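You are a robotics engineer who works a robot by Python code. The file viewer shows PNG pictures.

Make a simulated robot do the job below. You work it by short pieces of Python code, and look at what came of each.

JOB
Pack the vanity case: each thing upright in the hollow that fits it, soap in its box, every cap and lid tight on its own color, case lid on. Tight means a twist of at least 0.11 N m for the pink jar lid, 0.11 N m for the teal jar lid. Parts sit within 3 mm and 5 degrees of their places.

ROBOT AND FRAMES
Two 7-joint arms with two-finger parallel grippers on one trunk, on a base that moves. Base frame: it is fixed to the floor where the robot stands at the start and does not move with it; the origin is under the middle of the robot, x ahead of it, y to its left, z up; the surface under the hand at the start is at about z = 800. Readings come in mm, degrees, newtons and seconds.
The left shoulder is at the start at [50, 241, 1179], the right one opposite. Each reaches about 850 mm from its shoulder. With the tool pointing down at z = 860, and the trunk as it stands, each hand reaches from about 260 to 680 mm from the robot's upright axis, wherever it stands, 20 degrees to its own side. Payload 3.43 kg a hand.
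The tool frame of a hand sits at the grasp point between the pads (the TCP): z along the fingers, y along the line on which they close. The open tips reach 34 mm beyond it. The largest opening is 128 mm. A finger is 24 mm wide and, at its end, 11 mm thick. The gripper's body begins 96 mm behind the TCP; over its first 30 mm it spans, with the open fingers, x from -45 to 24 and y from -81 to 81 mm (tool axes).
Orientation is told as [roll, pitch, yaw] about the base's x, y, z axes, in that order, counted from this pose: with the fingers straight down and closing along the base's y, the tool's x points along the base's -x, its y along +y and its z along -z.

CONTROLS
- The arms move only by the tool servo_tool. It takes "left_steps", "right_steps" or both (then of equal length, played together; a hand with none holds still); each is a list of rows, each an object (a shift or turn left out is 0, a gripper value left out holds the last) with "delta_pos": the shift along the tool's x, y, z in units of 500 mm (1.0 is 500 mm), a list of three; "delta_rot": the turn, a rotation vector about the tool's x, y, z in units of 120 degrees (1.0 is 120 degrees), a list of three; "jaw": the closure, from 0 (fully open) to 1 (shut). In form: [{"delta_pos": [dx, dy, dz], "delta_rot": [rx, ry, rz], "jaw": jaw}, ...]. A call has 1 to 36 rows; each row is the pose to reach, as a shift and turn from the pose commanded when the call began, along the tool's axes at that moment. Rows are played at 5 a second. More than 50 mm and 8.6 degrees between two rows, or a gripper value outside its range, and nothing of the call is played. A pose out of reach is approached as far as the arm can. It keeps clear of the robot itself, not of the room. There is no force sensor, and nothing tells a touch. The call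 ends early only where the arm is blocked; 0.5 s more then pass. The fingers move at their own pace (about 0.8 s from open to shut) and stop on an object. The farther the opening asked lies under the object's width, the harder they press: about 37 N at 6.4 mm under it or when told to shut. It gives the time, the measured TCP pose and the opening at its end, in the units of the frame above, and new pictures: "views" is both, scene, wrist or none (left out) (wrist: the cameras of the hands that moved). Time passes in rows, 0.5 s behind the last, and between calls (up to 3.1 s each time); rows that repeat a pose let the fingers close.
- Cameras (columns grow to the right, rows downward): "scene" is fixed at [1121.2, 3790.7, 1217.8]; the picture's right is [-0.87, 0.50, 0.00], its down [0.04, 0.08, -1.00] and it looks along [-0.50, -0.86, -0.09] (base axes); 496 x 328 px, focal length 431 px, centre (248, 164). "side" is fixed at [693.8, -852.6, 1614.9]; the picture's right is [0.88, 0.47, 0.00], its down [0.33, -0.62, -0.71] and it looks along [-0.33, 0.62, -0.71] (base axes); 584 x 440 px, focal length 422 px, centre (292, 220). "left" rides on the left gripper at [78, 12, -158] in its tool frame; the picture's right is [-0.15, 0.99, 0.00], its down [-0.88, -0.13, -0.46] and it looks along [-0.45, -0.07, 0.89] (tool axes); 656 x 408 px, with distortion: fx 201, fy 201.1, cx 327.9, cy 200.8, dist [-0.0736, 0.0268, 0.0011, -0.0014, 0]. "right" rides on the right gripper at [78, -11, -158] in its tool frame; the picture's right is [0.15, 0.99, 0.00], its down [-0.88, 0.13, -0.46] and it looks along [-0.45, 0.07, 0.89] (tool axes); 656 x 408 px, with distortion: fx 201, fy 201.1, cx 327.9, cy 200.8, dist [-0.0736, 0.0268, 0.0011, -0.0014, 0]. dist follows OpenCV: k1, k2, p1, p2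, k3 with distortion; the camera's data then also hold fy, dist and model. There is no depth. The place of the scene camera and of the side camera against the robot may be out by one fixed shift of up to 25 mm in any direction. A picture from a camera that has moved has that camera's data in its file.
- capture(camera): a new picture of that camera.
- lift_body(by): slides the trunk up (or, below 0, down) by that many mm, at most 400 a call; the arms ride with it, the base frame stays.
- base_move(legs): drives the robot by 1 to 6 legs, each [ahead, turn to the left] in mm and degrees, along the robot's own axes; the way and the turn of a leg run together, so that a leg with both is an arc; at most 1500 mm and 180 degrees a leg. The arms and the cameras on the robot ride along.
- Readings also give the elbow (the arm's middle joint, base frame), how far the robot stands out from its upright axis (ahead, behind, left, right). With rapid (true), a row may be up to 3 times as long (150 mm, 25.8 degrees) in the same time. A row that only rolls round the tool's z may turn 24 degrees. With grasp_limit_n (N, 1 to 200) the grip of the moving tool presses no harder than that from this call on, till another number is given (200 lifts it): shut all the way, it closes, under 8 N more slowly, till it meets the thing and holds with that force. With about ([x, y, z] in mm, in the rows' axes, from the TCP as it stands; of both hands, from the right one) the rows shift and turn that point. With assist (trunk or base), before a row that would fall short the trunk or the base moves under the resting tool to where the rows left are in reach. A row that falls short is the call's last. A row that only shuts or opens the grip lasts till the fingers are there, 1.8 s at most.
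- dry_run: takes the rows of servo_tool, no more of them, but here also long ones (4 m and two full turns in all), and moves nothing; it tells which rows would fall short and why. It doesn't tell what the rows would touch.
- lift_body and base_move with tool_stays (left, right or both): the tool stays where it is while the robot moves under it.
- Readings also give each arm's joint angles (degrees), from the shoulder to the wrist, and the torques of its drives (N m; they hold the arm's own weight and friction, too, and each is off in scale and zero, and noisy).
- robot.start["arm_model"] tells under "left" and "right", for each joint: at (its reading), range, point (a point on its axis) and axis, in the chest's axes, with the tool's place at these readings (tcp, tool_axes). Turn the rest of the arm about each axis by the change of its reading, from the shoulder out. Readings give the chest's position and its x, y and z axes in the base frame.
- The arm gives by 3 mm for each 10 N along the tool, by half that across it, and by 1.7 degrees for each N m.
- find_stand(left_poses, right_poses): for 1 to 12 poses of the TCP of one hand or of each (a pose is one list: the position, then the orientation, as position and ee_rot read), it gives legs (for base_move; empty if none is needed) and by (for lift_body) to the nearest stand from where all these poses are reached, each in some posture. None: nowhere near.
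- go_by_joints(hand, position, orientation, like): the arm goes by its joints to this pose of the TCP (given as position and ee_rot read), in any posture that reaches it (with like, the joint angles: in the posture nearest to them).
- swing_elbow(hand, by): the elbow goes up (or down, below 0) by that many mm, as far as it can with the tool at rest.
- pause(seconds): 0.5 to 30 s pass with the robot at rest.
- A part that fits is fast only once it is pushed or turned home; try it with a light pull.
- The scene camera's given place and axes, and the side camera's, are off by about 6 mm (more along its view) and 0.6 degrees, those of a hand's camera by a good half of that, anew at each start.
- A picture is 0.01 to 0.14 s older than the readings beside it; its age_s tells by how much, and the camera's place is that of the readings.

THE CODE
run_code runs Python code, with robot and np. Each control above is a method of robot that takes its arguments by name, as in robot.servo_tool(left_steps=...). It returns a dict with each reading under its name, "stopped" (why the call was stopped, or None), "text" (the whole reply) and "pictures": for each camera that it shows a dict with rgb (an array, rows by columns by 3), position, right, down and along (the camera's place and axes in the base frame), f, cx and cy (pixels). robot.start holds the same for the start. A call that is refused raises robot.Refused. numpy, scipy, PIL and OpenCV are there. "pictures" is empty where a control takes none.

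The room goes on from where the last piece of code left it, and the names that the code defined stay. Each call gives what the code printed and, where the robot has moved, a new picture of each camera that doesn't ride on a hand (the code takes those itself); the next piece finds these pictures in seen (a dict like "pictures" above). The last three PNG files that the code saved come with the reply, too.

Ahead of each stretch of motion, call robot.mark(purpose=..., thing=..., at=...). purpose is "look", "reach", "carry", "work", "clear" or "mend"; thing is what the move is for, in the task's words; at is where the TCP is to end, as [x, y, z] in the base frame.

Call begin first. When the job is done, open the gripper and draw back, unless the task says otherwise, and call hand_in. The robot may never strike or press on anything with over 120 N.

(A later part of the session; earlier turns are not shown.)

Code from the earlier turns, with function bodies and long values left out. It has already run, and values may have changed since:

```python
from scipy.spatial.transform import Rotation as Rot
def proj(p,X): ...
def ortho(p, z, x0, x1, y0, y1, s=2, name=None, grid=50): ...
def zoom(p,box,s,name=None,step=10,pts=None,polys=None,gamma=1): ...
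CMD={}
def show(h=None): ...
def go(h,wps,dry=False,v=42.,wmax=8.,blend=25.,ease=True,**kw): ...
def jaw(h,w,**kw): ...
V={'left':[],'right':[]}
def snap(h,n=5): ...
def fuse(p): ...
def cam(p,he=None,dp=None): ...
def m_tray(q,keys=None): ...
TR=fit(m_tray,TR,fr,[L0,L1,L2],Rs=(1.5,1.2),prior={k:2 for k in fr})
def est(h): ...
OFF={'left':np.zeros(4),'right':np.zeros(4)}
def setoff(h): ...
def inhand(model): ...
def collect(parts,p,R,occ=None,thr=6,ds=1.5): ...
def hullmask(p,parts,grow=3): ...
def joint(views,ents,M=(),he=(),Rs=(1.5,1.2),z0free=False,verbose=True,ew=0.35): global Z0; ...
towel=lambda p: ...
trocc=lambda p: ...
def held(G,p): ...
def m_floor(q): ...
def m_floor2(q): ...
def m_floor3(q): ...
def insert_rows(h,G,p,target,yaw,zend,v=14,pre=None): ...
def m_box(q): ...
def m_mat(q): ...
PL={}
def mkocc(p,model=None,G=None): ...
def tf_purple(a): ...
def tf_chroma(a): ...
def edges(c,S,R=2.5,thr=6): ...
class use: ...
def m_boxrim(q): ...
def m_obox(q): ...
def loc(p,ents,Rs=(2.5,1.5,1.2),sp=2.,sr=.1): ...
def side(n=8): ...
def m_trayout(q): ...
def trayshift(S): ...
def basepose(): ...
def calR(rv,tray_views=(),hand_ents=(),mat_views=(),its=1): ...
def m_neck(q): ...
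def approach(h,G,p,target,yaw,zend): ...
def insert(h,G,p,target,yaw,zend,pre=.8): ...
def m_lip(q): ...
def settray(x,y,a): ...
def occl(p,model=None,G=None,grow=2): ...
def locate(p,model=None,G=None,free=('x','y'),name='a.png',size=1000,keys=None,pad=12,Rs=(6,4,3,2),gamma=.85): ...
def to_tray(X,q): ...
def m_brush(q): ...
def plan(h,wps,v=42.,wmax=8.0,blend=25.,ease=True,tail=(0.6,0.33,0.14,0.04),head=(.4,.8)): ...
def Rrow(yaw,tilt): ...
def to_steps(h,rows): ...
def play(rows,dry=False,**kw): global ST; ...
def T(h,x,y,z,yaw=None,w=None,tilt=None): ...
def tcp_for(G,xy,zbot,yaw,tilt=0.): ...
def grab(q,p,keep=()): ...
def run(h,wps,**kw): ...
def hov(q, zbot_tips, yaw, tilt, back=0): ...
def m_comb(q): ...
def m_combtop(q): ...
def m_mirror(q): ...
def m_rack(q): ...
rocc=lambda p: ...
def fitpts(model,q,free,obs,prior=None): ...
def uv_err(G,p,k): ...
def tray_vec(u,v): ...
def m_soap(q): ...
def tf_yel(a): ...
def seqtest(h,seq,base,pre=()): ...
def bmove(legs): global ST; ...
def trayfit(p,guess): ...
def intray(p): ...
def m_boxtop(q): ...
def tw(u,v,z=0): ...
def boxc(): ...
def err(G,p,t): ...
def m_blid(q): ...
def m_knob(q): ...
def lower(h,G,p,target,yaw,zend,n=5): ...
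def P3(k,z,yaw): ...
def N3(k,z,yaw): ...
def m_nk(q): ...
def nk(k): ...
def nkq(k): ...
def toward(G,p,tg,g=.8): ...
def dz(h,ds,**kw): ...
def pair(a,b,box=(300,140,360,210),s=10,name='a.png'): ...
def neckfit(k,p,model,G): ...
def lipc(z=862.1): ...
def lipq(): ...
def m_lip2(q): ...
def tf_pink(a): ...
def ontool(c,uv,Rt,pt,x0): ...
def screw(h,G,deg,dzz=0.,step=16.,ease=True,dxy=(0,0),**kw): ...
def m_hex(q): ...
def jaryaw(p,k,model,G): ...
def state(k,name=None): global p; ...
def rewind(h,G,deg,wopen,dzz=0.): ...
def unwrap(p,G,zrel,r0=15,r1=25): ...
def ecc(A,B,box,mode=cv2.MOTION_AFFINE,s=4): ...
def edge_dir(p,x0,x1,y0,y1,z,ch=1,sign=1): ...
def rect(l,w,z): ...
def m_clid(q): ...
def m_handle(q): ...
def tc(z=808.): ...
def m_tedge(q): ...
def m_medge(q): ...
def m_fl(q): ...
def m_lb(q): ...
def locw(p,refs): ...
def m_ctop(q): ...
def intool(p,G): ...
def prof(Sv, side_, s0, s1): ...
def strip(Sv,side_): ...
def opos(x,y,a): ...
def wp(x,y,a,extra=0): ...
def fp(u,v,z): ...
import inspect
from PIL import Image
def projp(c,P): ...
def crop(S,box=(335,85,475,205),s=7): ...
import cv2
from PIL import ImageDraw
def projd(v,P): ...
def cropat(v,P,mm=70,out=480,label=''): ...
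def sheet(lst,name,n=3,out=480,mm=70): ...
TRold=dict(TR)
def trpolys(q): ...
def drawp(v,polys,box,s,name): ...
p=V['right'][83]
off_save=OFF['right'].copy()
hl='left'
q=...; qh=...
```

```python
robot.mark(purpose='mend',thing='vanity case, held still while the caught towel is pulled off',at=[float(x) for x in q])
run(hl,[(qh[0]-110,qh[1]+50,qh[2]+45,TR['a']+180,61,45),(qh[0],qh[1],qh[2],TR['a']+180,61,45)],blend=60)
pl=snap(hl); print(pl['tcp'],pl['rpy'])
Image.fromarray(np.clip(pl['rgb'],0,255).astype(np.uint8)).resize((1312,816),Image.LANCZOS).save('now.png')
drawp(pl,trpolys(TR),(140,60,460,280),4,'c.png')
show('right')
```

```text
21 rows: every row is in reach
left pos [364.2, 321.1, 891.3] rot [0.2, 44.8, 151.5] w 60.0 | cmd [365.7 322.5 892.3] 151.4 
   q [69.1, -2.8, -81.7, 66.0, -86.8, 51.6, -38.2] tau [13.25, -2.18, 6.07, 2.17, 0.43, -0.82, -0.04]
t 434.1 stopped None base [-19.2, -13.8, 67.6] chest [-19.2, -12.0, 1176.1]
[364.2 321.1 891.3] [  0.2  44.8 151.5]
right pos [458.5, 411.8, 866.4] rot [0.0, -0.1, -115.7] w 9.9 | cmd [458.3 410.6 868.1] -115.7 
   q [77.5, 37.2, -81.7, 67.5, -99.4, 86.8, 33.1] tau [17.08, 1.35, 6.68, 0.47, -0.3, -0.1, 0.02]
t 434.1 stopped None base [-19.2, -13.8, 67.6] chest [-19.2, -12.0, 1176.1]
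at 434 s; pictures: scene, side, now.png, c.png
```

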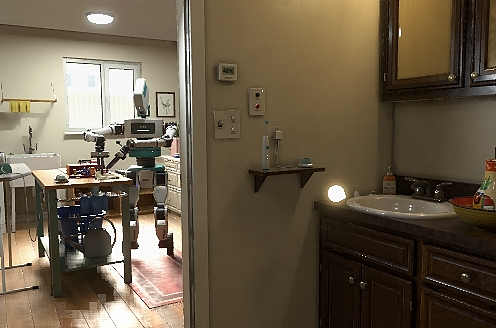

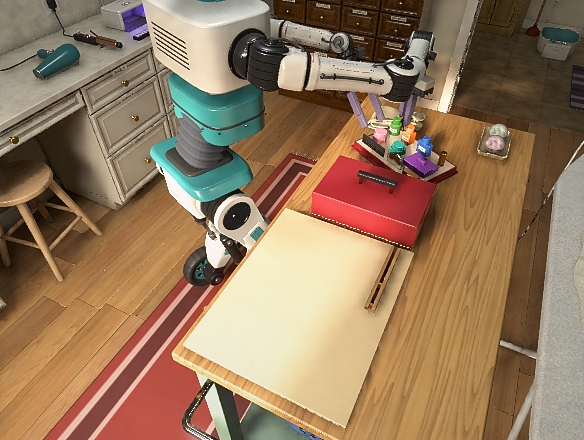

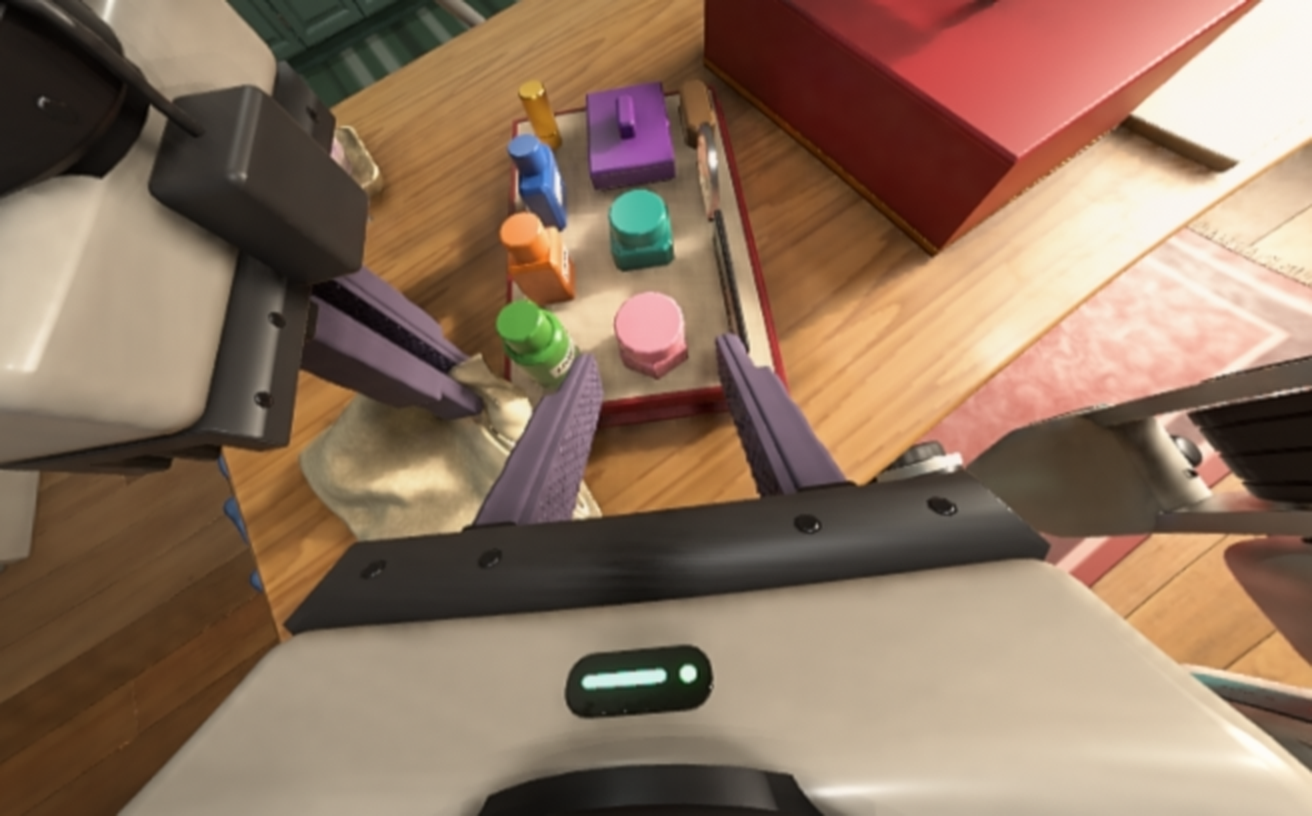

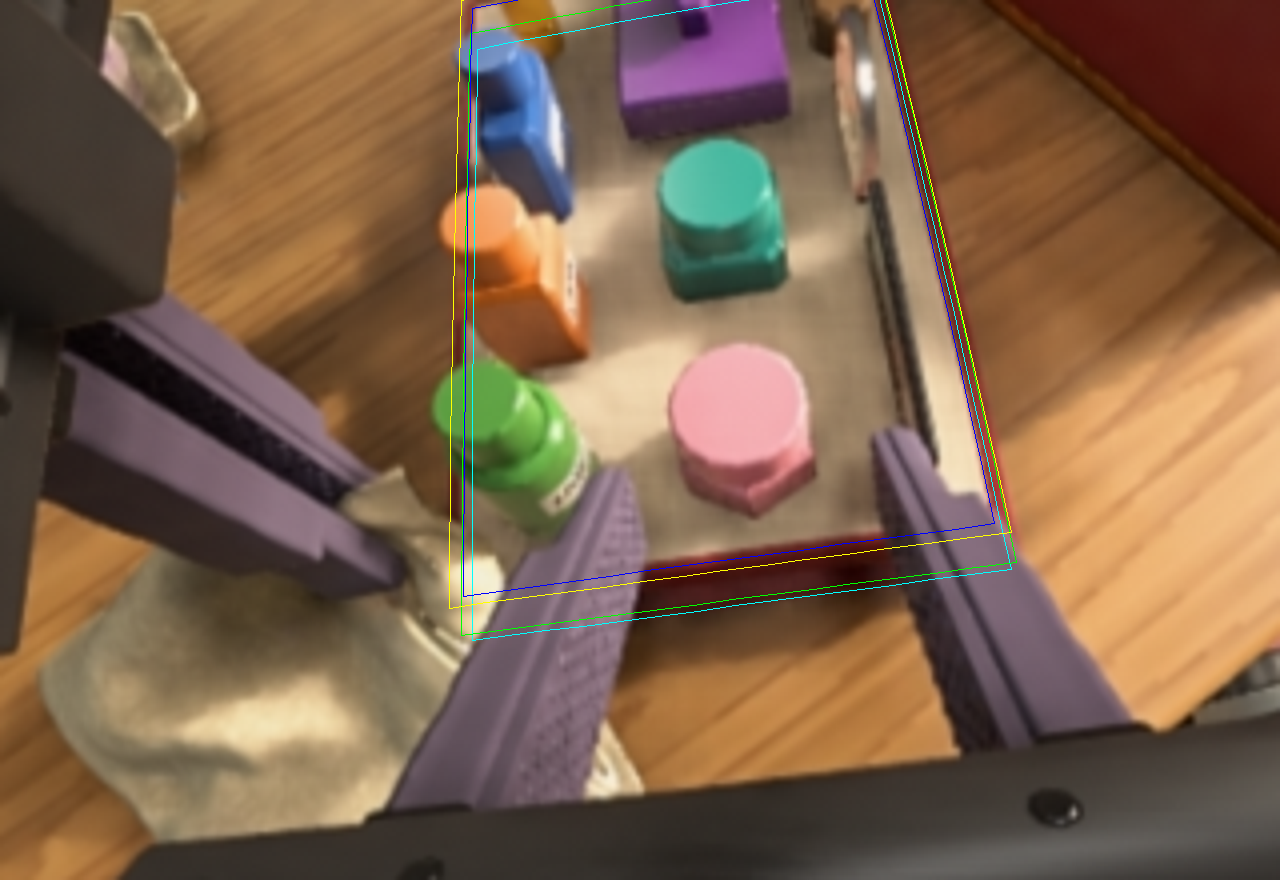

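```python
zoom(cam(pl),(200,160,310,270),10,name='z.png')
fuse(pl); pl['dp']=np.zeros(6)
for R in (4,3):
    occl(pl,None,None,3); loc(pl,[(m_tray,TR,trocc(pl))],(R,2),sp=3.,sr=.2)
setoff('left'); print(OFF['left'])
drawp(pl,trpolys(TR),(220,30,440,230),5,'c.png')
```

```text
loc dp [-2.73  1.8   1.87 -0.02 -0.07  0.01] sd [0.3  0.57 1.22] n 101 mad 0.05
loc dp [-2.72  1.76  1.71 -0.03 -0.07  0.02] sd [0.29 0.55 1.15] n 108 mad 0.06
est [361.6  322.75 893.28] [  0.16  44.89 151.48] off [-4.11  0.24  0.95  0.11]
[-4.1056042   0.23774486  0.95101406  0.10963591]
at 434 s; pictures: z.png, c.png
```

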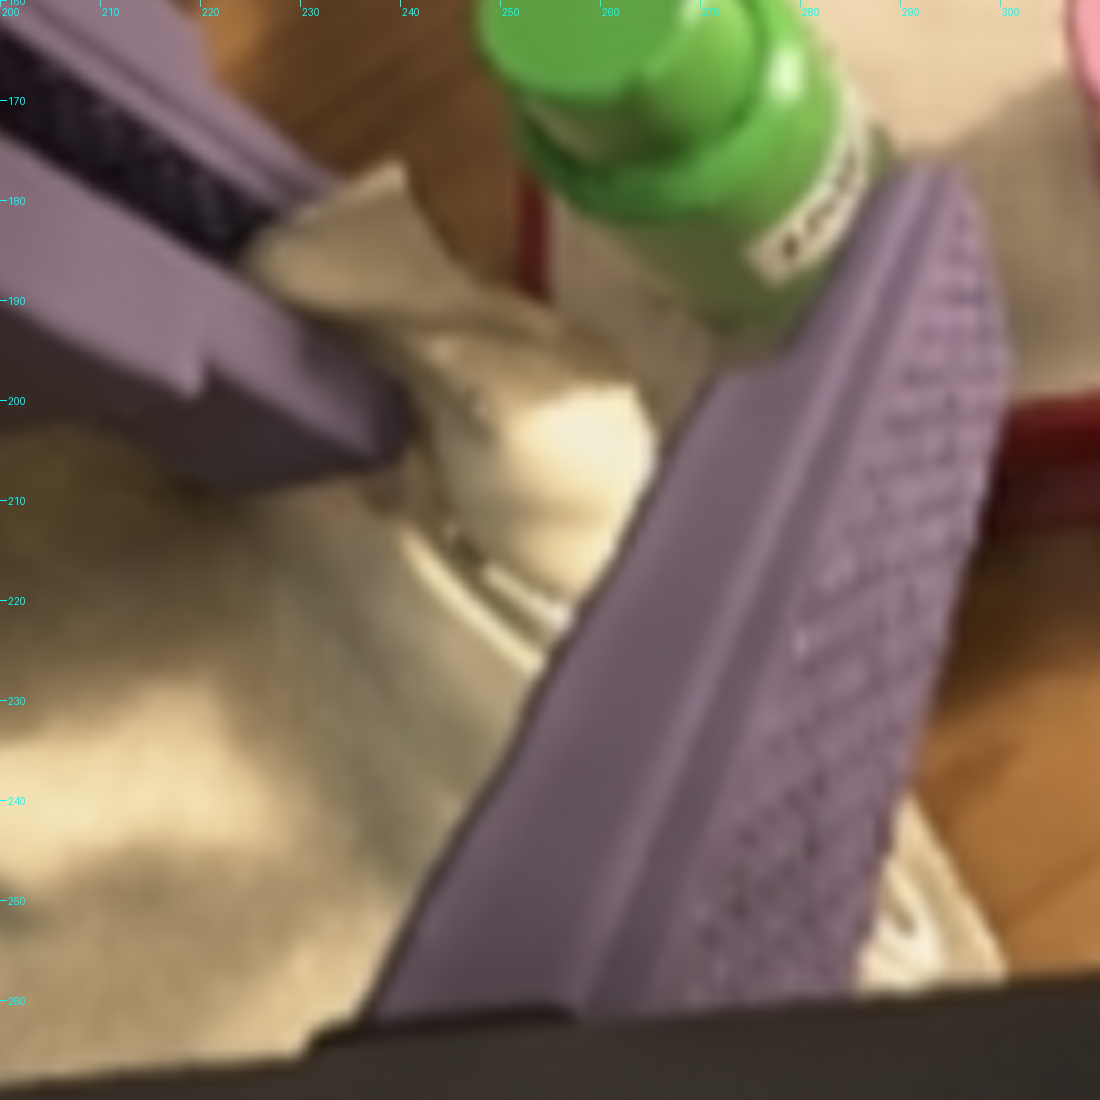

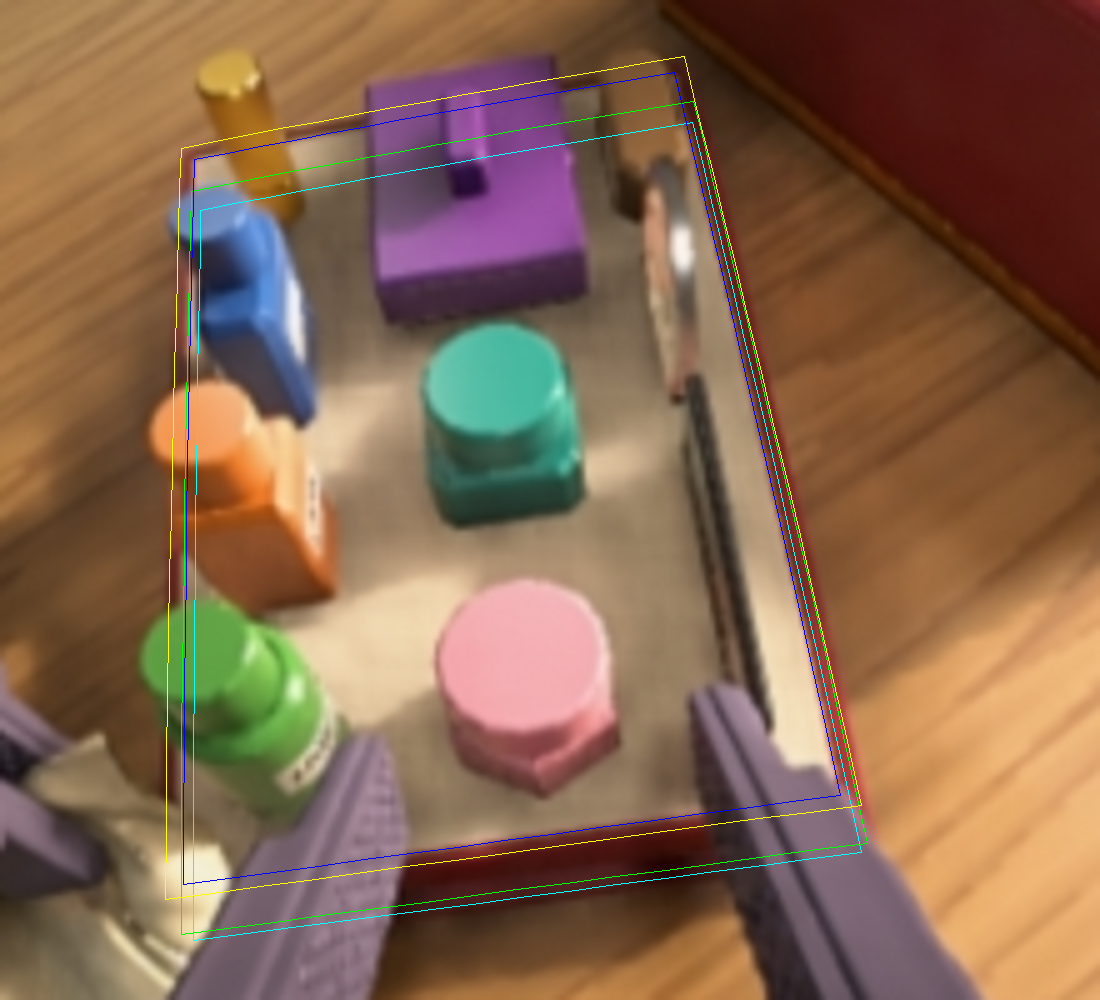

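```python
ya=TR['a']+180
q0=tw(-140.5,-11.4,868); q1=tw(-139.5,-11.4,854)
run(hl,[T(hl,*q0,ya,61,45),T(hl,*q1,ya,61,45)],v=14,blend=8)
pl=snap(hl); print(pl['tcp']-CMD[hl]['p'],pl['rpy'])
drawp(pl,trpolys(TR),(200,60,440,260),5,'c.png')
```

```text
7 rows: every row is in reach
left pos [378.7, 313.2, 856.9] rot [-0.3, 45.4, 151.1] w 59.9 | cmd [380.4 316.5 853. ] 151.3 
   q [65.6, -6.7, -82.6, 58.9, -87.0, 49.0, -43.3] tau [10.2, -2.11, 2.53, 0.82, -0.24, -0.24, 0.03]
t 435.7 stopped None base [-19.2, -13.8, 67.6] chest [-20.1, -12.5, 1176.0]
[-1.6945401  -3.29437186  3.85101406] [ -0.3  45.4 151.1]
at 436 s; pictures: scene, side, c.png
```

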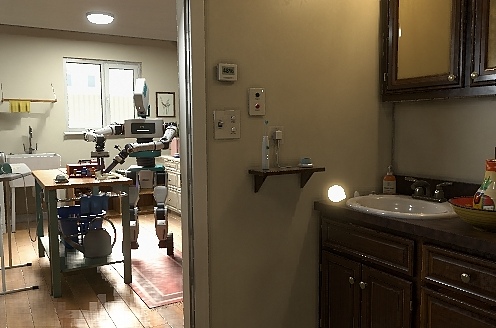

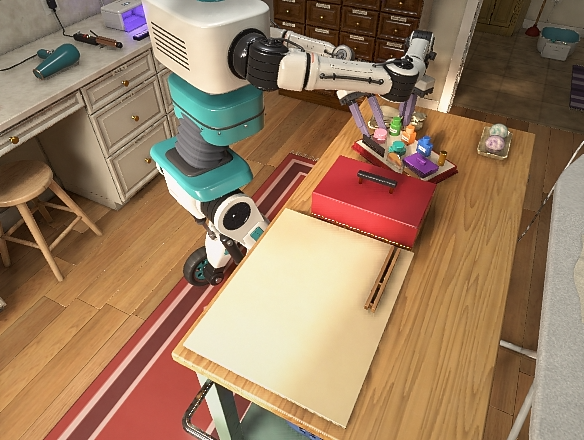

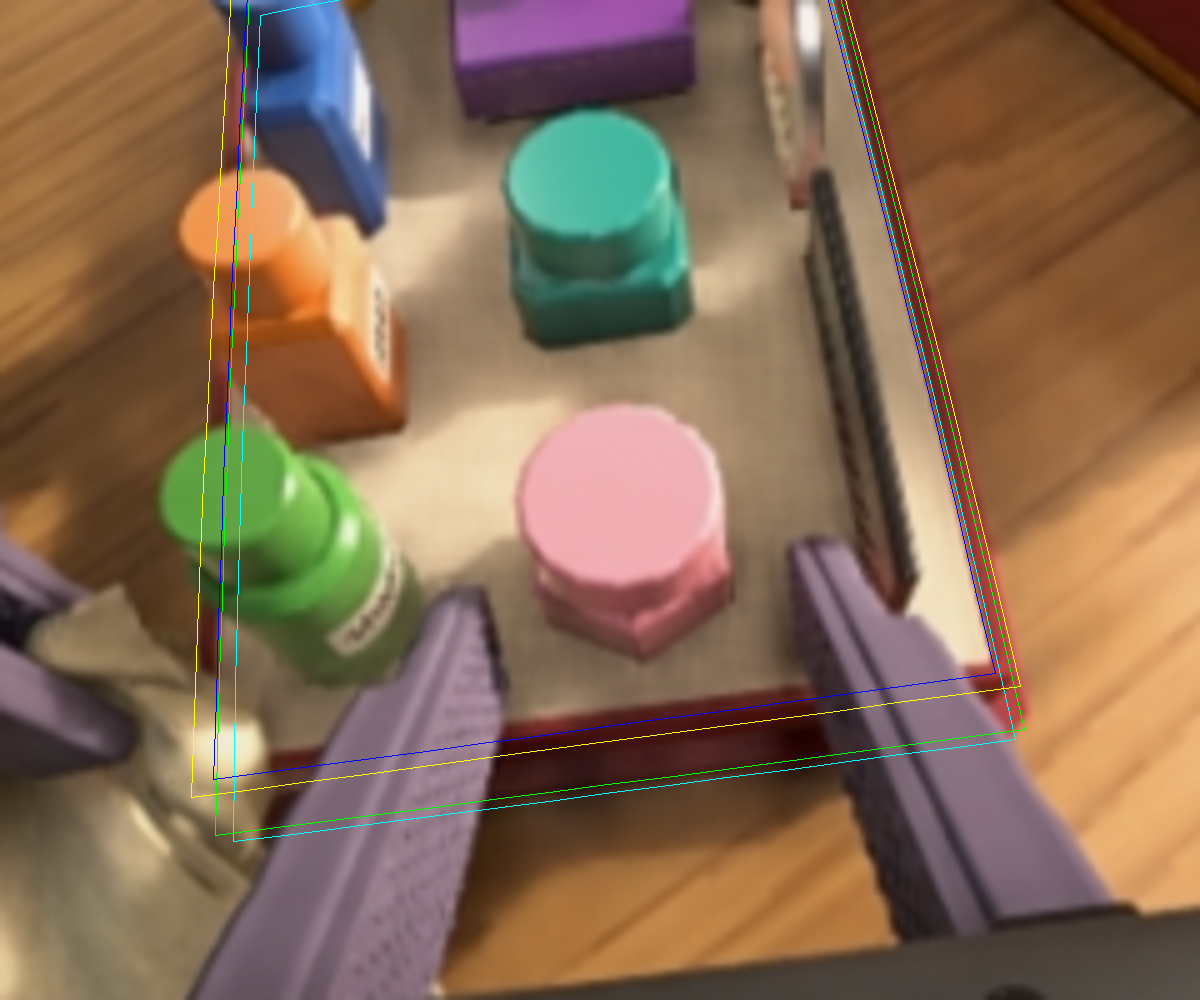

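```python
c=CMD['right']; cl=CMD[hl]
vdir=tw(0,1,0)-tw(0,0,0); udir=tw(1,0,0)-tw(0,0,0)
tg=c['p']+vdir*10-udir*4+[0,0,12]
robot.mark(purpose='mend',thing='towel corner caught on the case rim',at=[float(x) for x in tg])
rr=plan('right',[(*tg,c['yaw'],8)],v=6)
rl=plan(hl,[(*(cl['p']+udir*0.7+[0,0,-2]),cl['yaw'],61,45)],v=6)
print(play({'right':rr,hl:rl},dry=True)['stopped'] if False else '')
r=play({'right':rr,hl:rl}); show('right'); show(hl)
pl=snap(hl)
zoom(cam(pl),(180,140,320,270),8,name='z.png')
```

```text
right pos [459.2, 421.7, 879.7] rot [0.0, -0.1, -115.7] w 9.9 | cmd [459.6 421.3 880.1] -115.7 
   q [79.0, 35.1, -81.4, 63.9, -98.9, 88.1, 31.6] tau [16.45, 0.01, 5.82, 0.41, 0.03, 0.1, 0.0]
t 437.7 stopped None base [-19.1, -13.8, 67.6] chest [-19.9, -12.3, 1175.9]
left pos [380.5, 315.8, 855.1] rot [-0.1, 45.2, 151.5] w 60.0 | cmd [381.  316.2 851. ] 151.3 
   q [65.5, -7.1, -82.4, 58.2, -86.7, 49.2, -43.7] tau [9.22, -3.13, 2.15, 1.2, -0.2, -0.02, -0.25]
t 437.7 stopped None base [-19.1, -13.8, 67.6] chest [-19.9, -12.3, 1175.9]
at 438 s; pictures: scene, side, z.png
```

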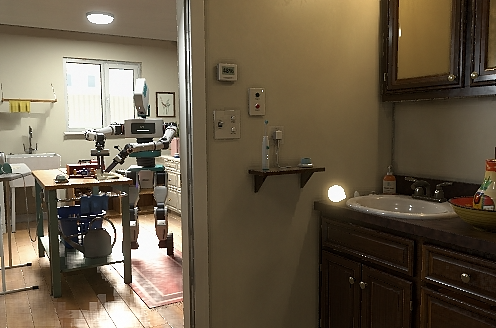

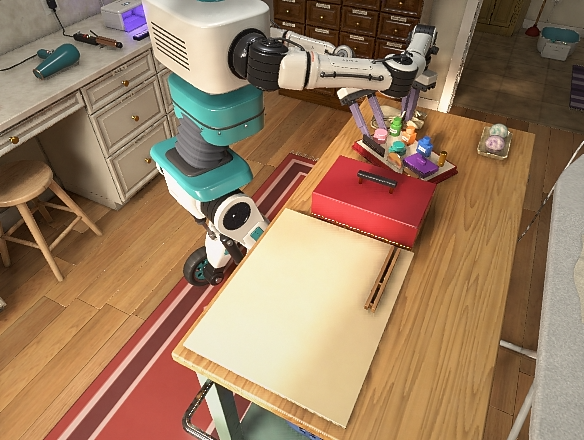

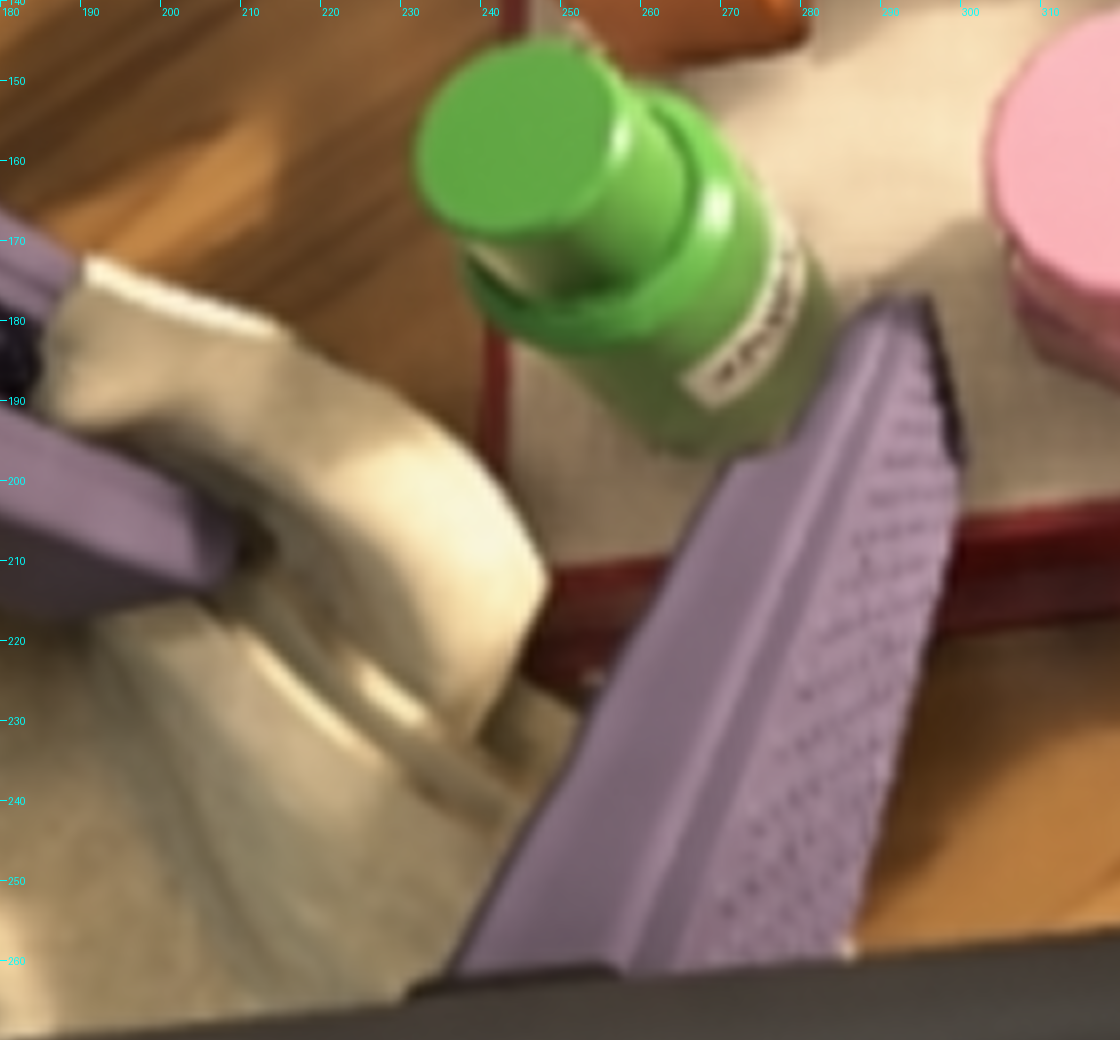

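```python
c=CMD['right']
tg=c['p']+np.array([2,26,-4.])
robot.mark(purpose='mend',thing='towel, laid back clear of the case',at=[float(x) for x in tg])
run('right',[(*tg,c['yaw']+4,8)],v=10); show(hl)
pl=snap(hl); p=snap('right')
zoom(cam(pl),(140,130,320,290),6,name='z.png')
Image.fromarray(np.clip(p['rgb'],0,255).astype(np.uint8)).resize((1312,816),Image.LANCZOS).save('now.png')
```

```text
7 rows: every row is in reach
right pos [463.0, 447.7, 875.8] rot [0.1, 0.2, -111.8] w 9.8 | cmd [461.6 447.3 876.1] -111.7 
   q [79.7, 29.2, -81.7, 53.7, -99.3, 87.0, 23.6] tau [16.68, -0.33, 5.11, 0.56, -0.02, -0.09, 0.0]
t 439.9 stopped None base [-19.2, -13.8, 67.6] chest [-20.0, -12.4, 1175.9]
left pos [380.5, 315.8, 855.1] rot [-0.1, 45.2, 151.5] w 60.0 | cmd [381.  316.2 851. ] 151.3 
   q [65.5, -7.1, -82.4, 58.1, -86.7, 49.2, -43.7] tau [9.69, -2.31, 2.2, 1.61, -0.2, -0.03, -0.04]
t 439.9 stopped None base [-19.2, -13.8, 67.6] chest [-20.0, -12.4, 1175.9]
at 440 s; pictures: scene, side, z.png, now.png
```

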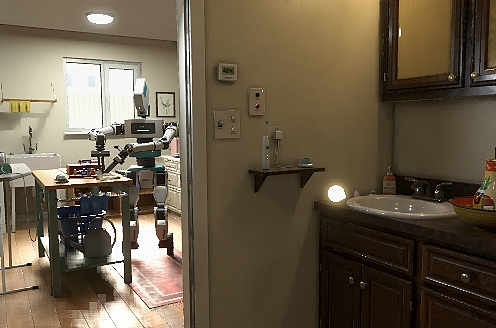

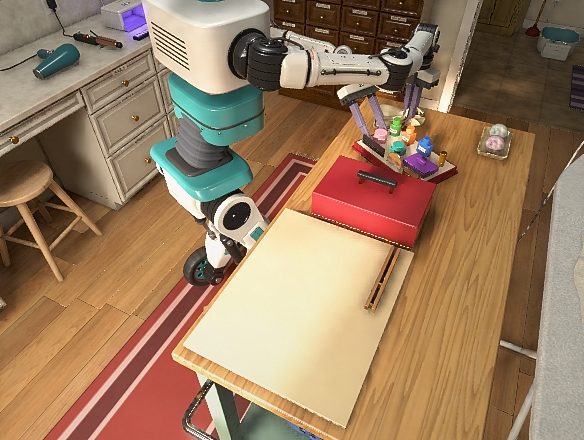

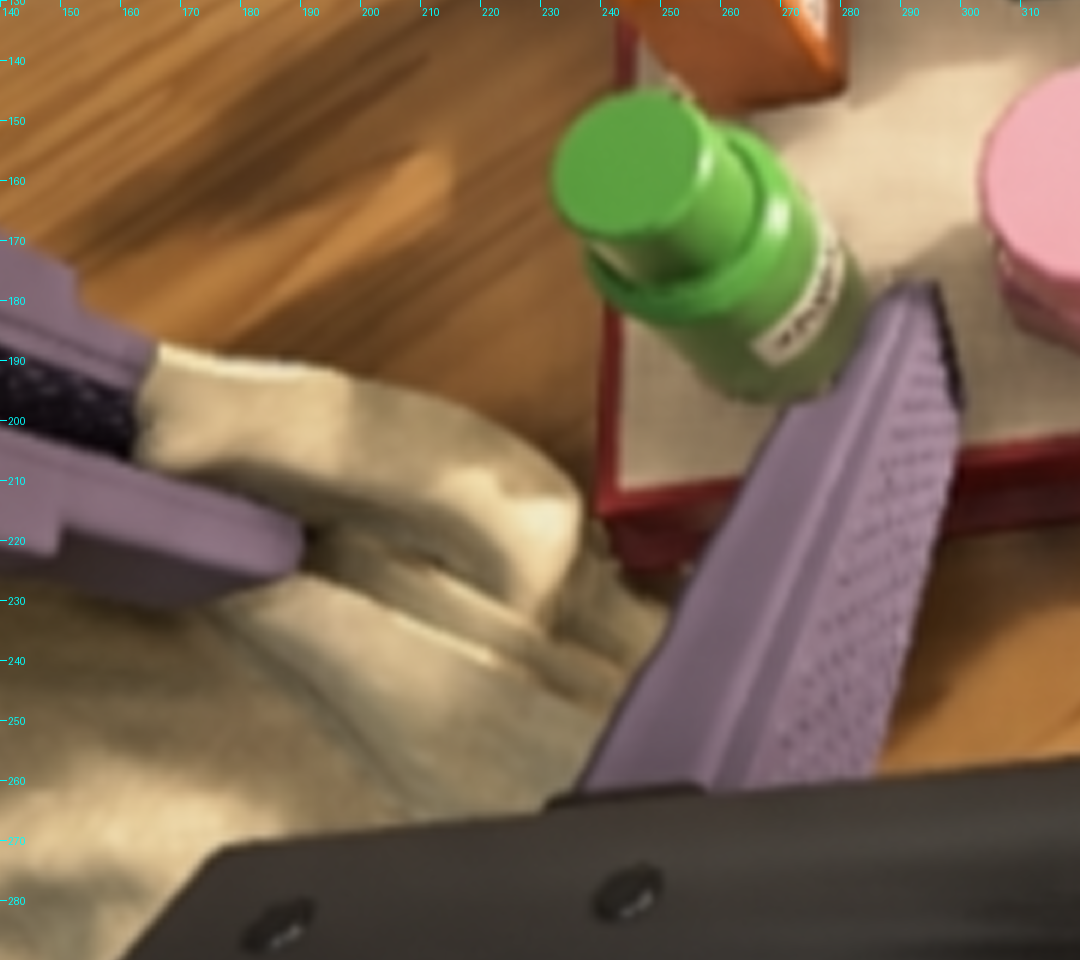

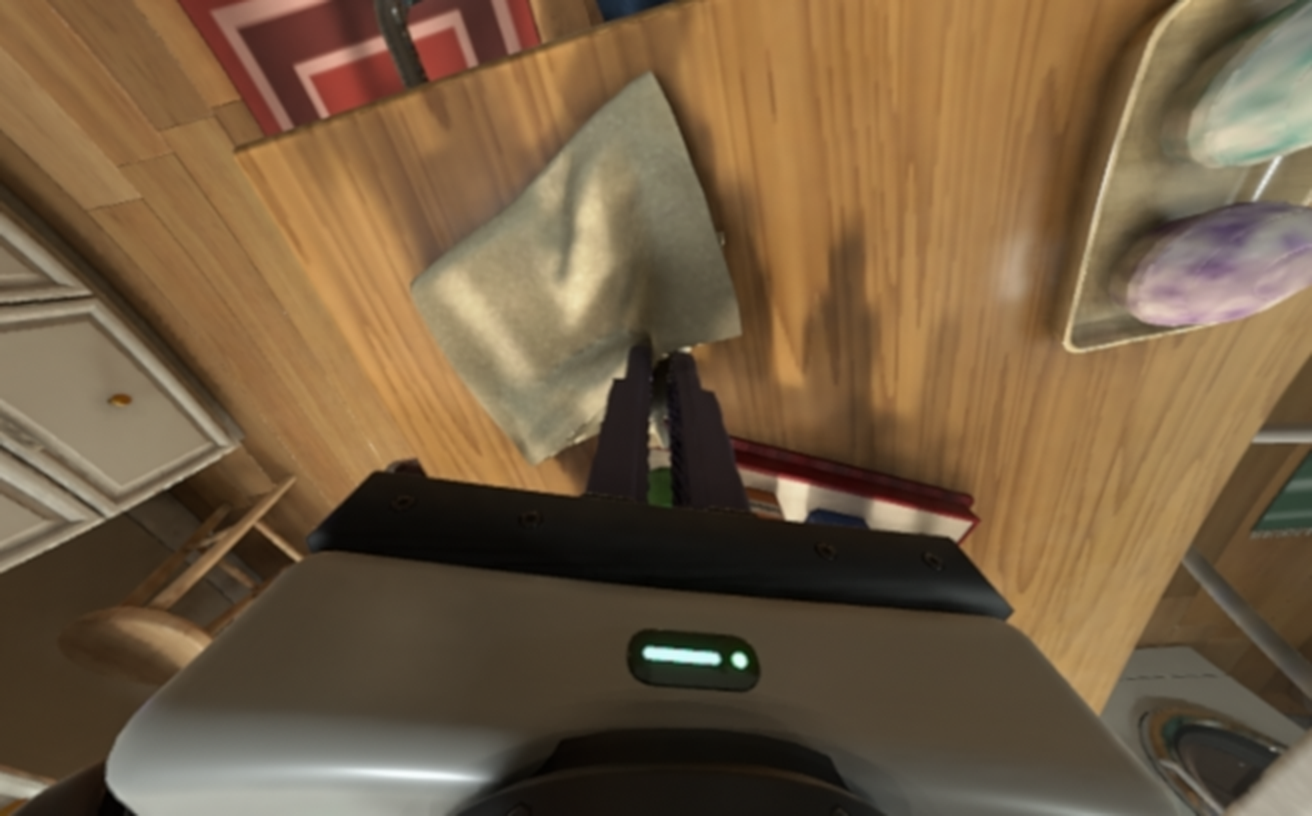

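```python
def backp(v,uv,z):
    c=cam(v); K=np.array([[c['f'],0,c['cx']],[0,c.get('fy',c['f']),c['cy']],[0,0,1.]])
    xy=cv2.undistortPointsIter(np.array([[uv]],float),K,np.array(c.get('dist',[0]*5),float),None,None,(cv2.TERM_CRITERIA_COUNT,50,0))[0,0]
    d=xy[0]*np.array(c['right'])+xy[1]*np.array(c['down'])+np.array(c['along']); o=np.array(c['position'])
    return o+d*(z-o[2])/d[2]
C=[backp(p,(u/2,v/2),z) for u,v,z in ((535,463,812),(412,290,812),(652,72,812),(741,335,835))]
print(np.round(C), np.mean(C,0))
print(tw(-139,91.5,800))
ortho(cam(pl),803,330,520,330,500,s=5,name='o.png',grid=20)
```

```text
[[362. 388. 812.]
 [335. 515. 812.]
 [491. 580. 812.]
 [509. 454. 835.]] [424.12775775 484.29453082 817.75      ]
[426.02692501 406.81425946 800.        ]
at 440 s; pictures: o.png
```

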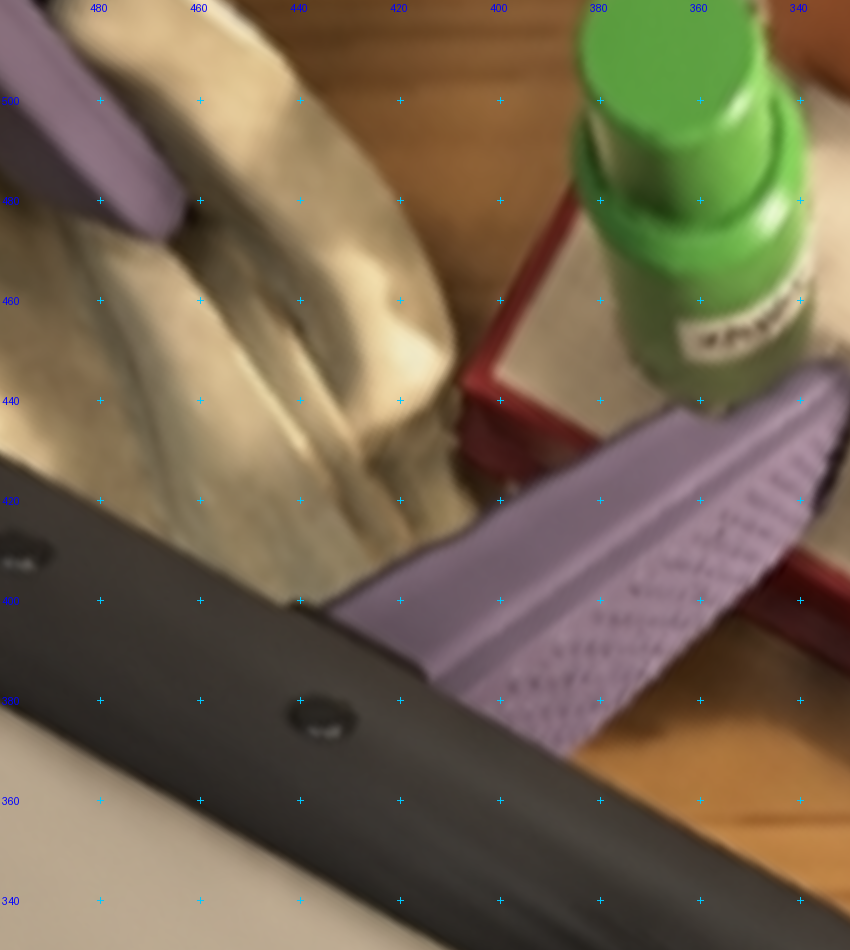

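```python
c=CMD['right']
robot.mark(purpose='mend',thing='towel, laid back clear of the case',at=[442.,470.,856.])
run('right',[T('right',452,462,882,-119,8),T('right',442,470,856,-128,8)],v=12,blend=8)
pl=snap(hl); p=snap('right')
zoom(cam(pl),(140,130,320,290),6,name='z.png')
Image.fromarray(np.clip(p['rgb'],0,255).astype(np.uint8)).resize((1312,816),Image.LANCZOS).save('now.png')
```

```text
8 rows: every row is in reach
right pos [442.8, 469.1, 856.3] rot [0.3, 0.4, -127.9] w 9.8 | cmd [441.  468.8 856.1] -128.1 
   q [78.5, 22.7, -81.9, 46.3, -100.5, 85.2, 38.8] tau [15.42, -1.07, 4.07, 0.75, 0.18, -0.25, 0.02]
t 441.8 stopped None base [-19.1, -13.8, 67.6] chest [-20.1, -12.6, 1175.9]
at 442 s; pictures: scene, side, z.png, now.png
```

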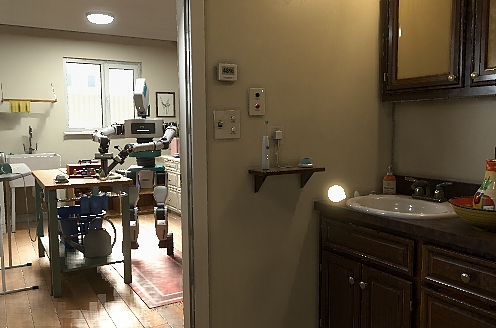

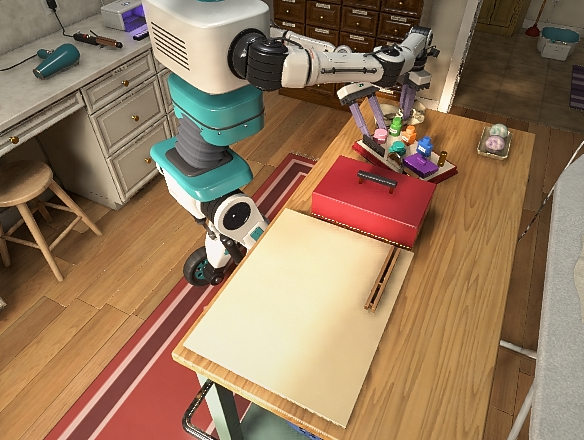

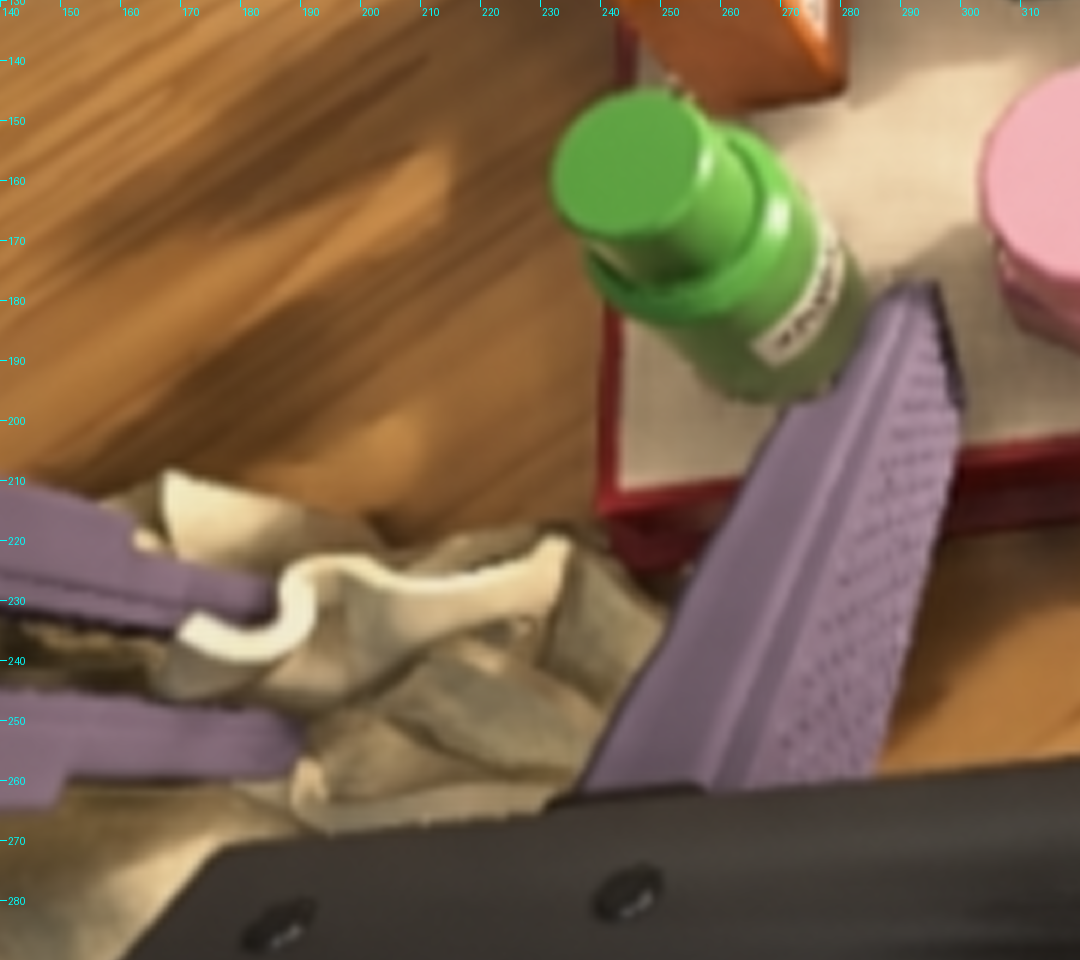

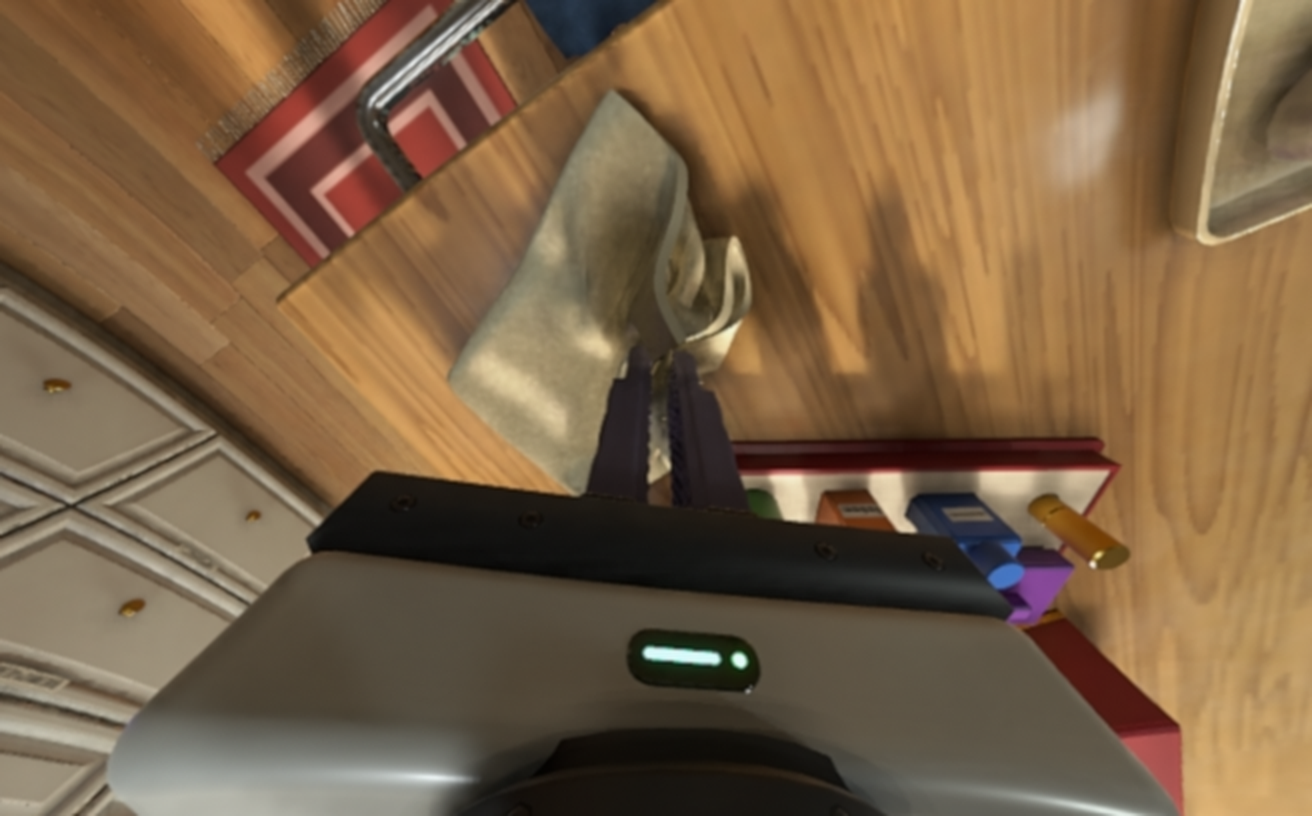

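```python
robot.mark(purpose='clear',thing='towel',at=[470.,415.,965.])
jaw('right',36)
run('right',[T('right',446,466,915,-126,40),T('right',470,415,965,-118,50)],blend=25)
pl=snap(hl); p=snap('right')
zoom(cam(pl),(140,130,320,290),6,name='z.png')
Image.fromarray(np.clip(p['rgb'],0,255).astype(np.uint8)).resize((1312,816),Image.LANCZOS).save('now.png')
ortho(cam(p),808,290,560,340,620,s=3.5,name='o.png',grid=20)
```

```text
7 rows: every row is in reach
right pos [469.8, 414.8, 965.4] rot [0.3, 0.3, -118.1] w 50.0 | cmd [469.  413.8 965.1] -118.1 
   q [86.8, 37.3, -79.1, 66.3, -96.3, 97.1, 34.1] tau [16.05, -0.64, 5.95, 0.15, 0.0, 0.04, 0.01]
t 444.3 stopped None base [-19.2, -13.8, 67.6] chest [-20.0, -12.5, 1175.9]
at 444 s; pictures: scene, side, z.png, now.png, o.png
```

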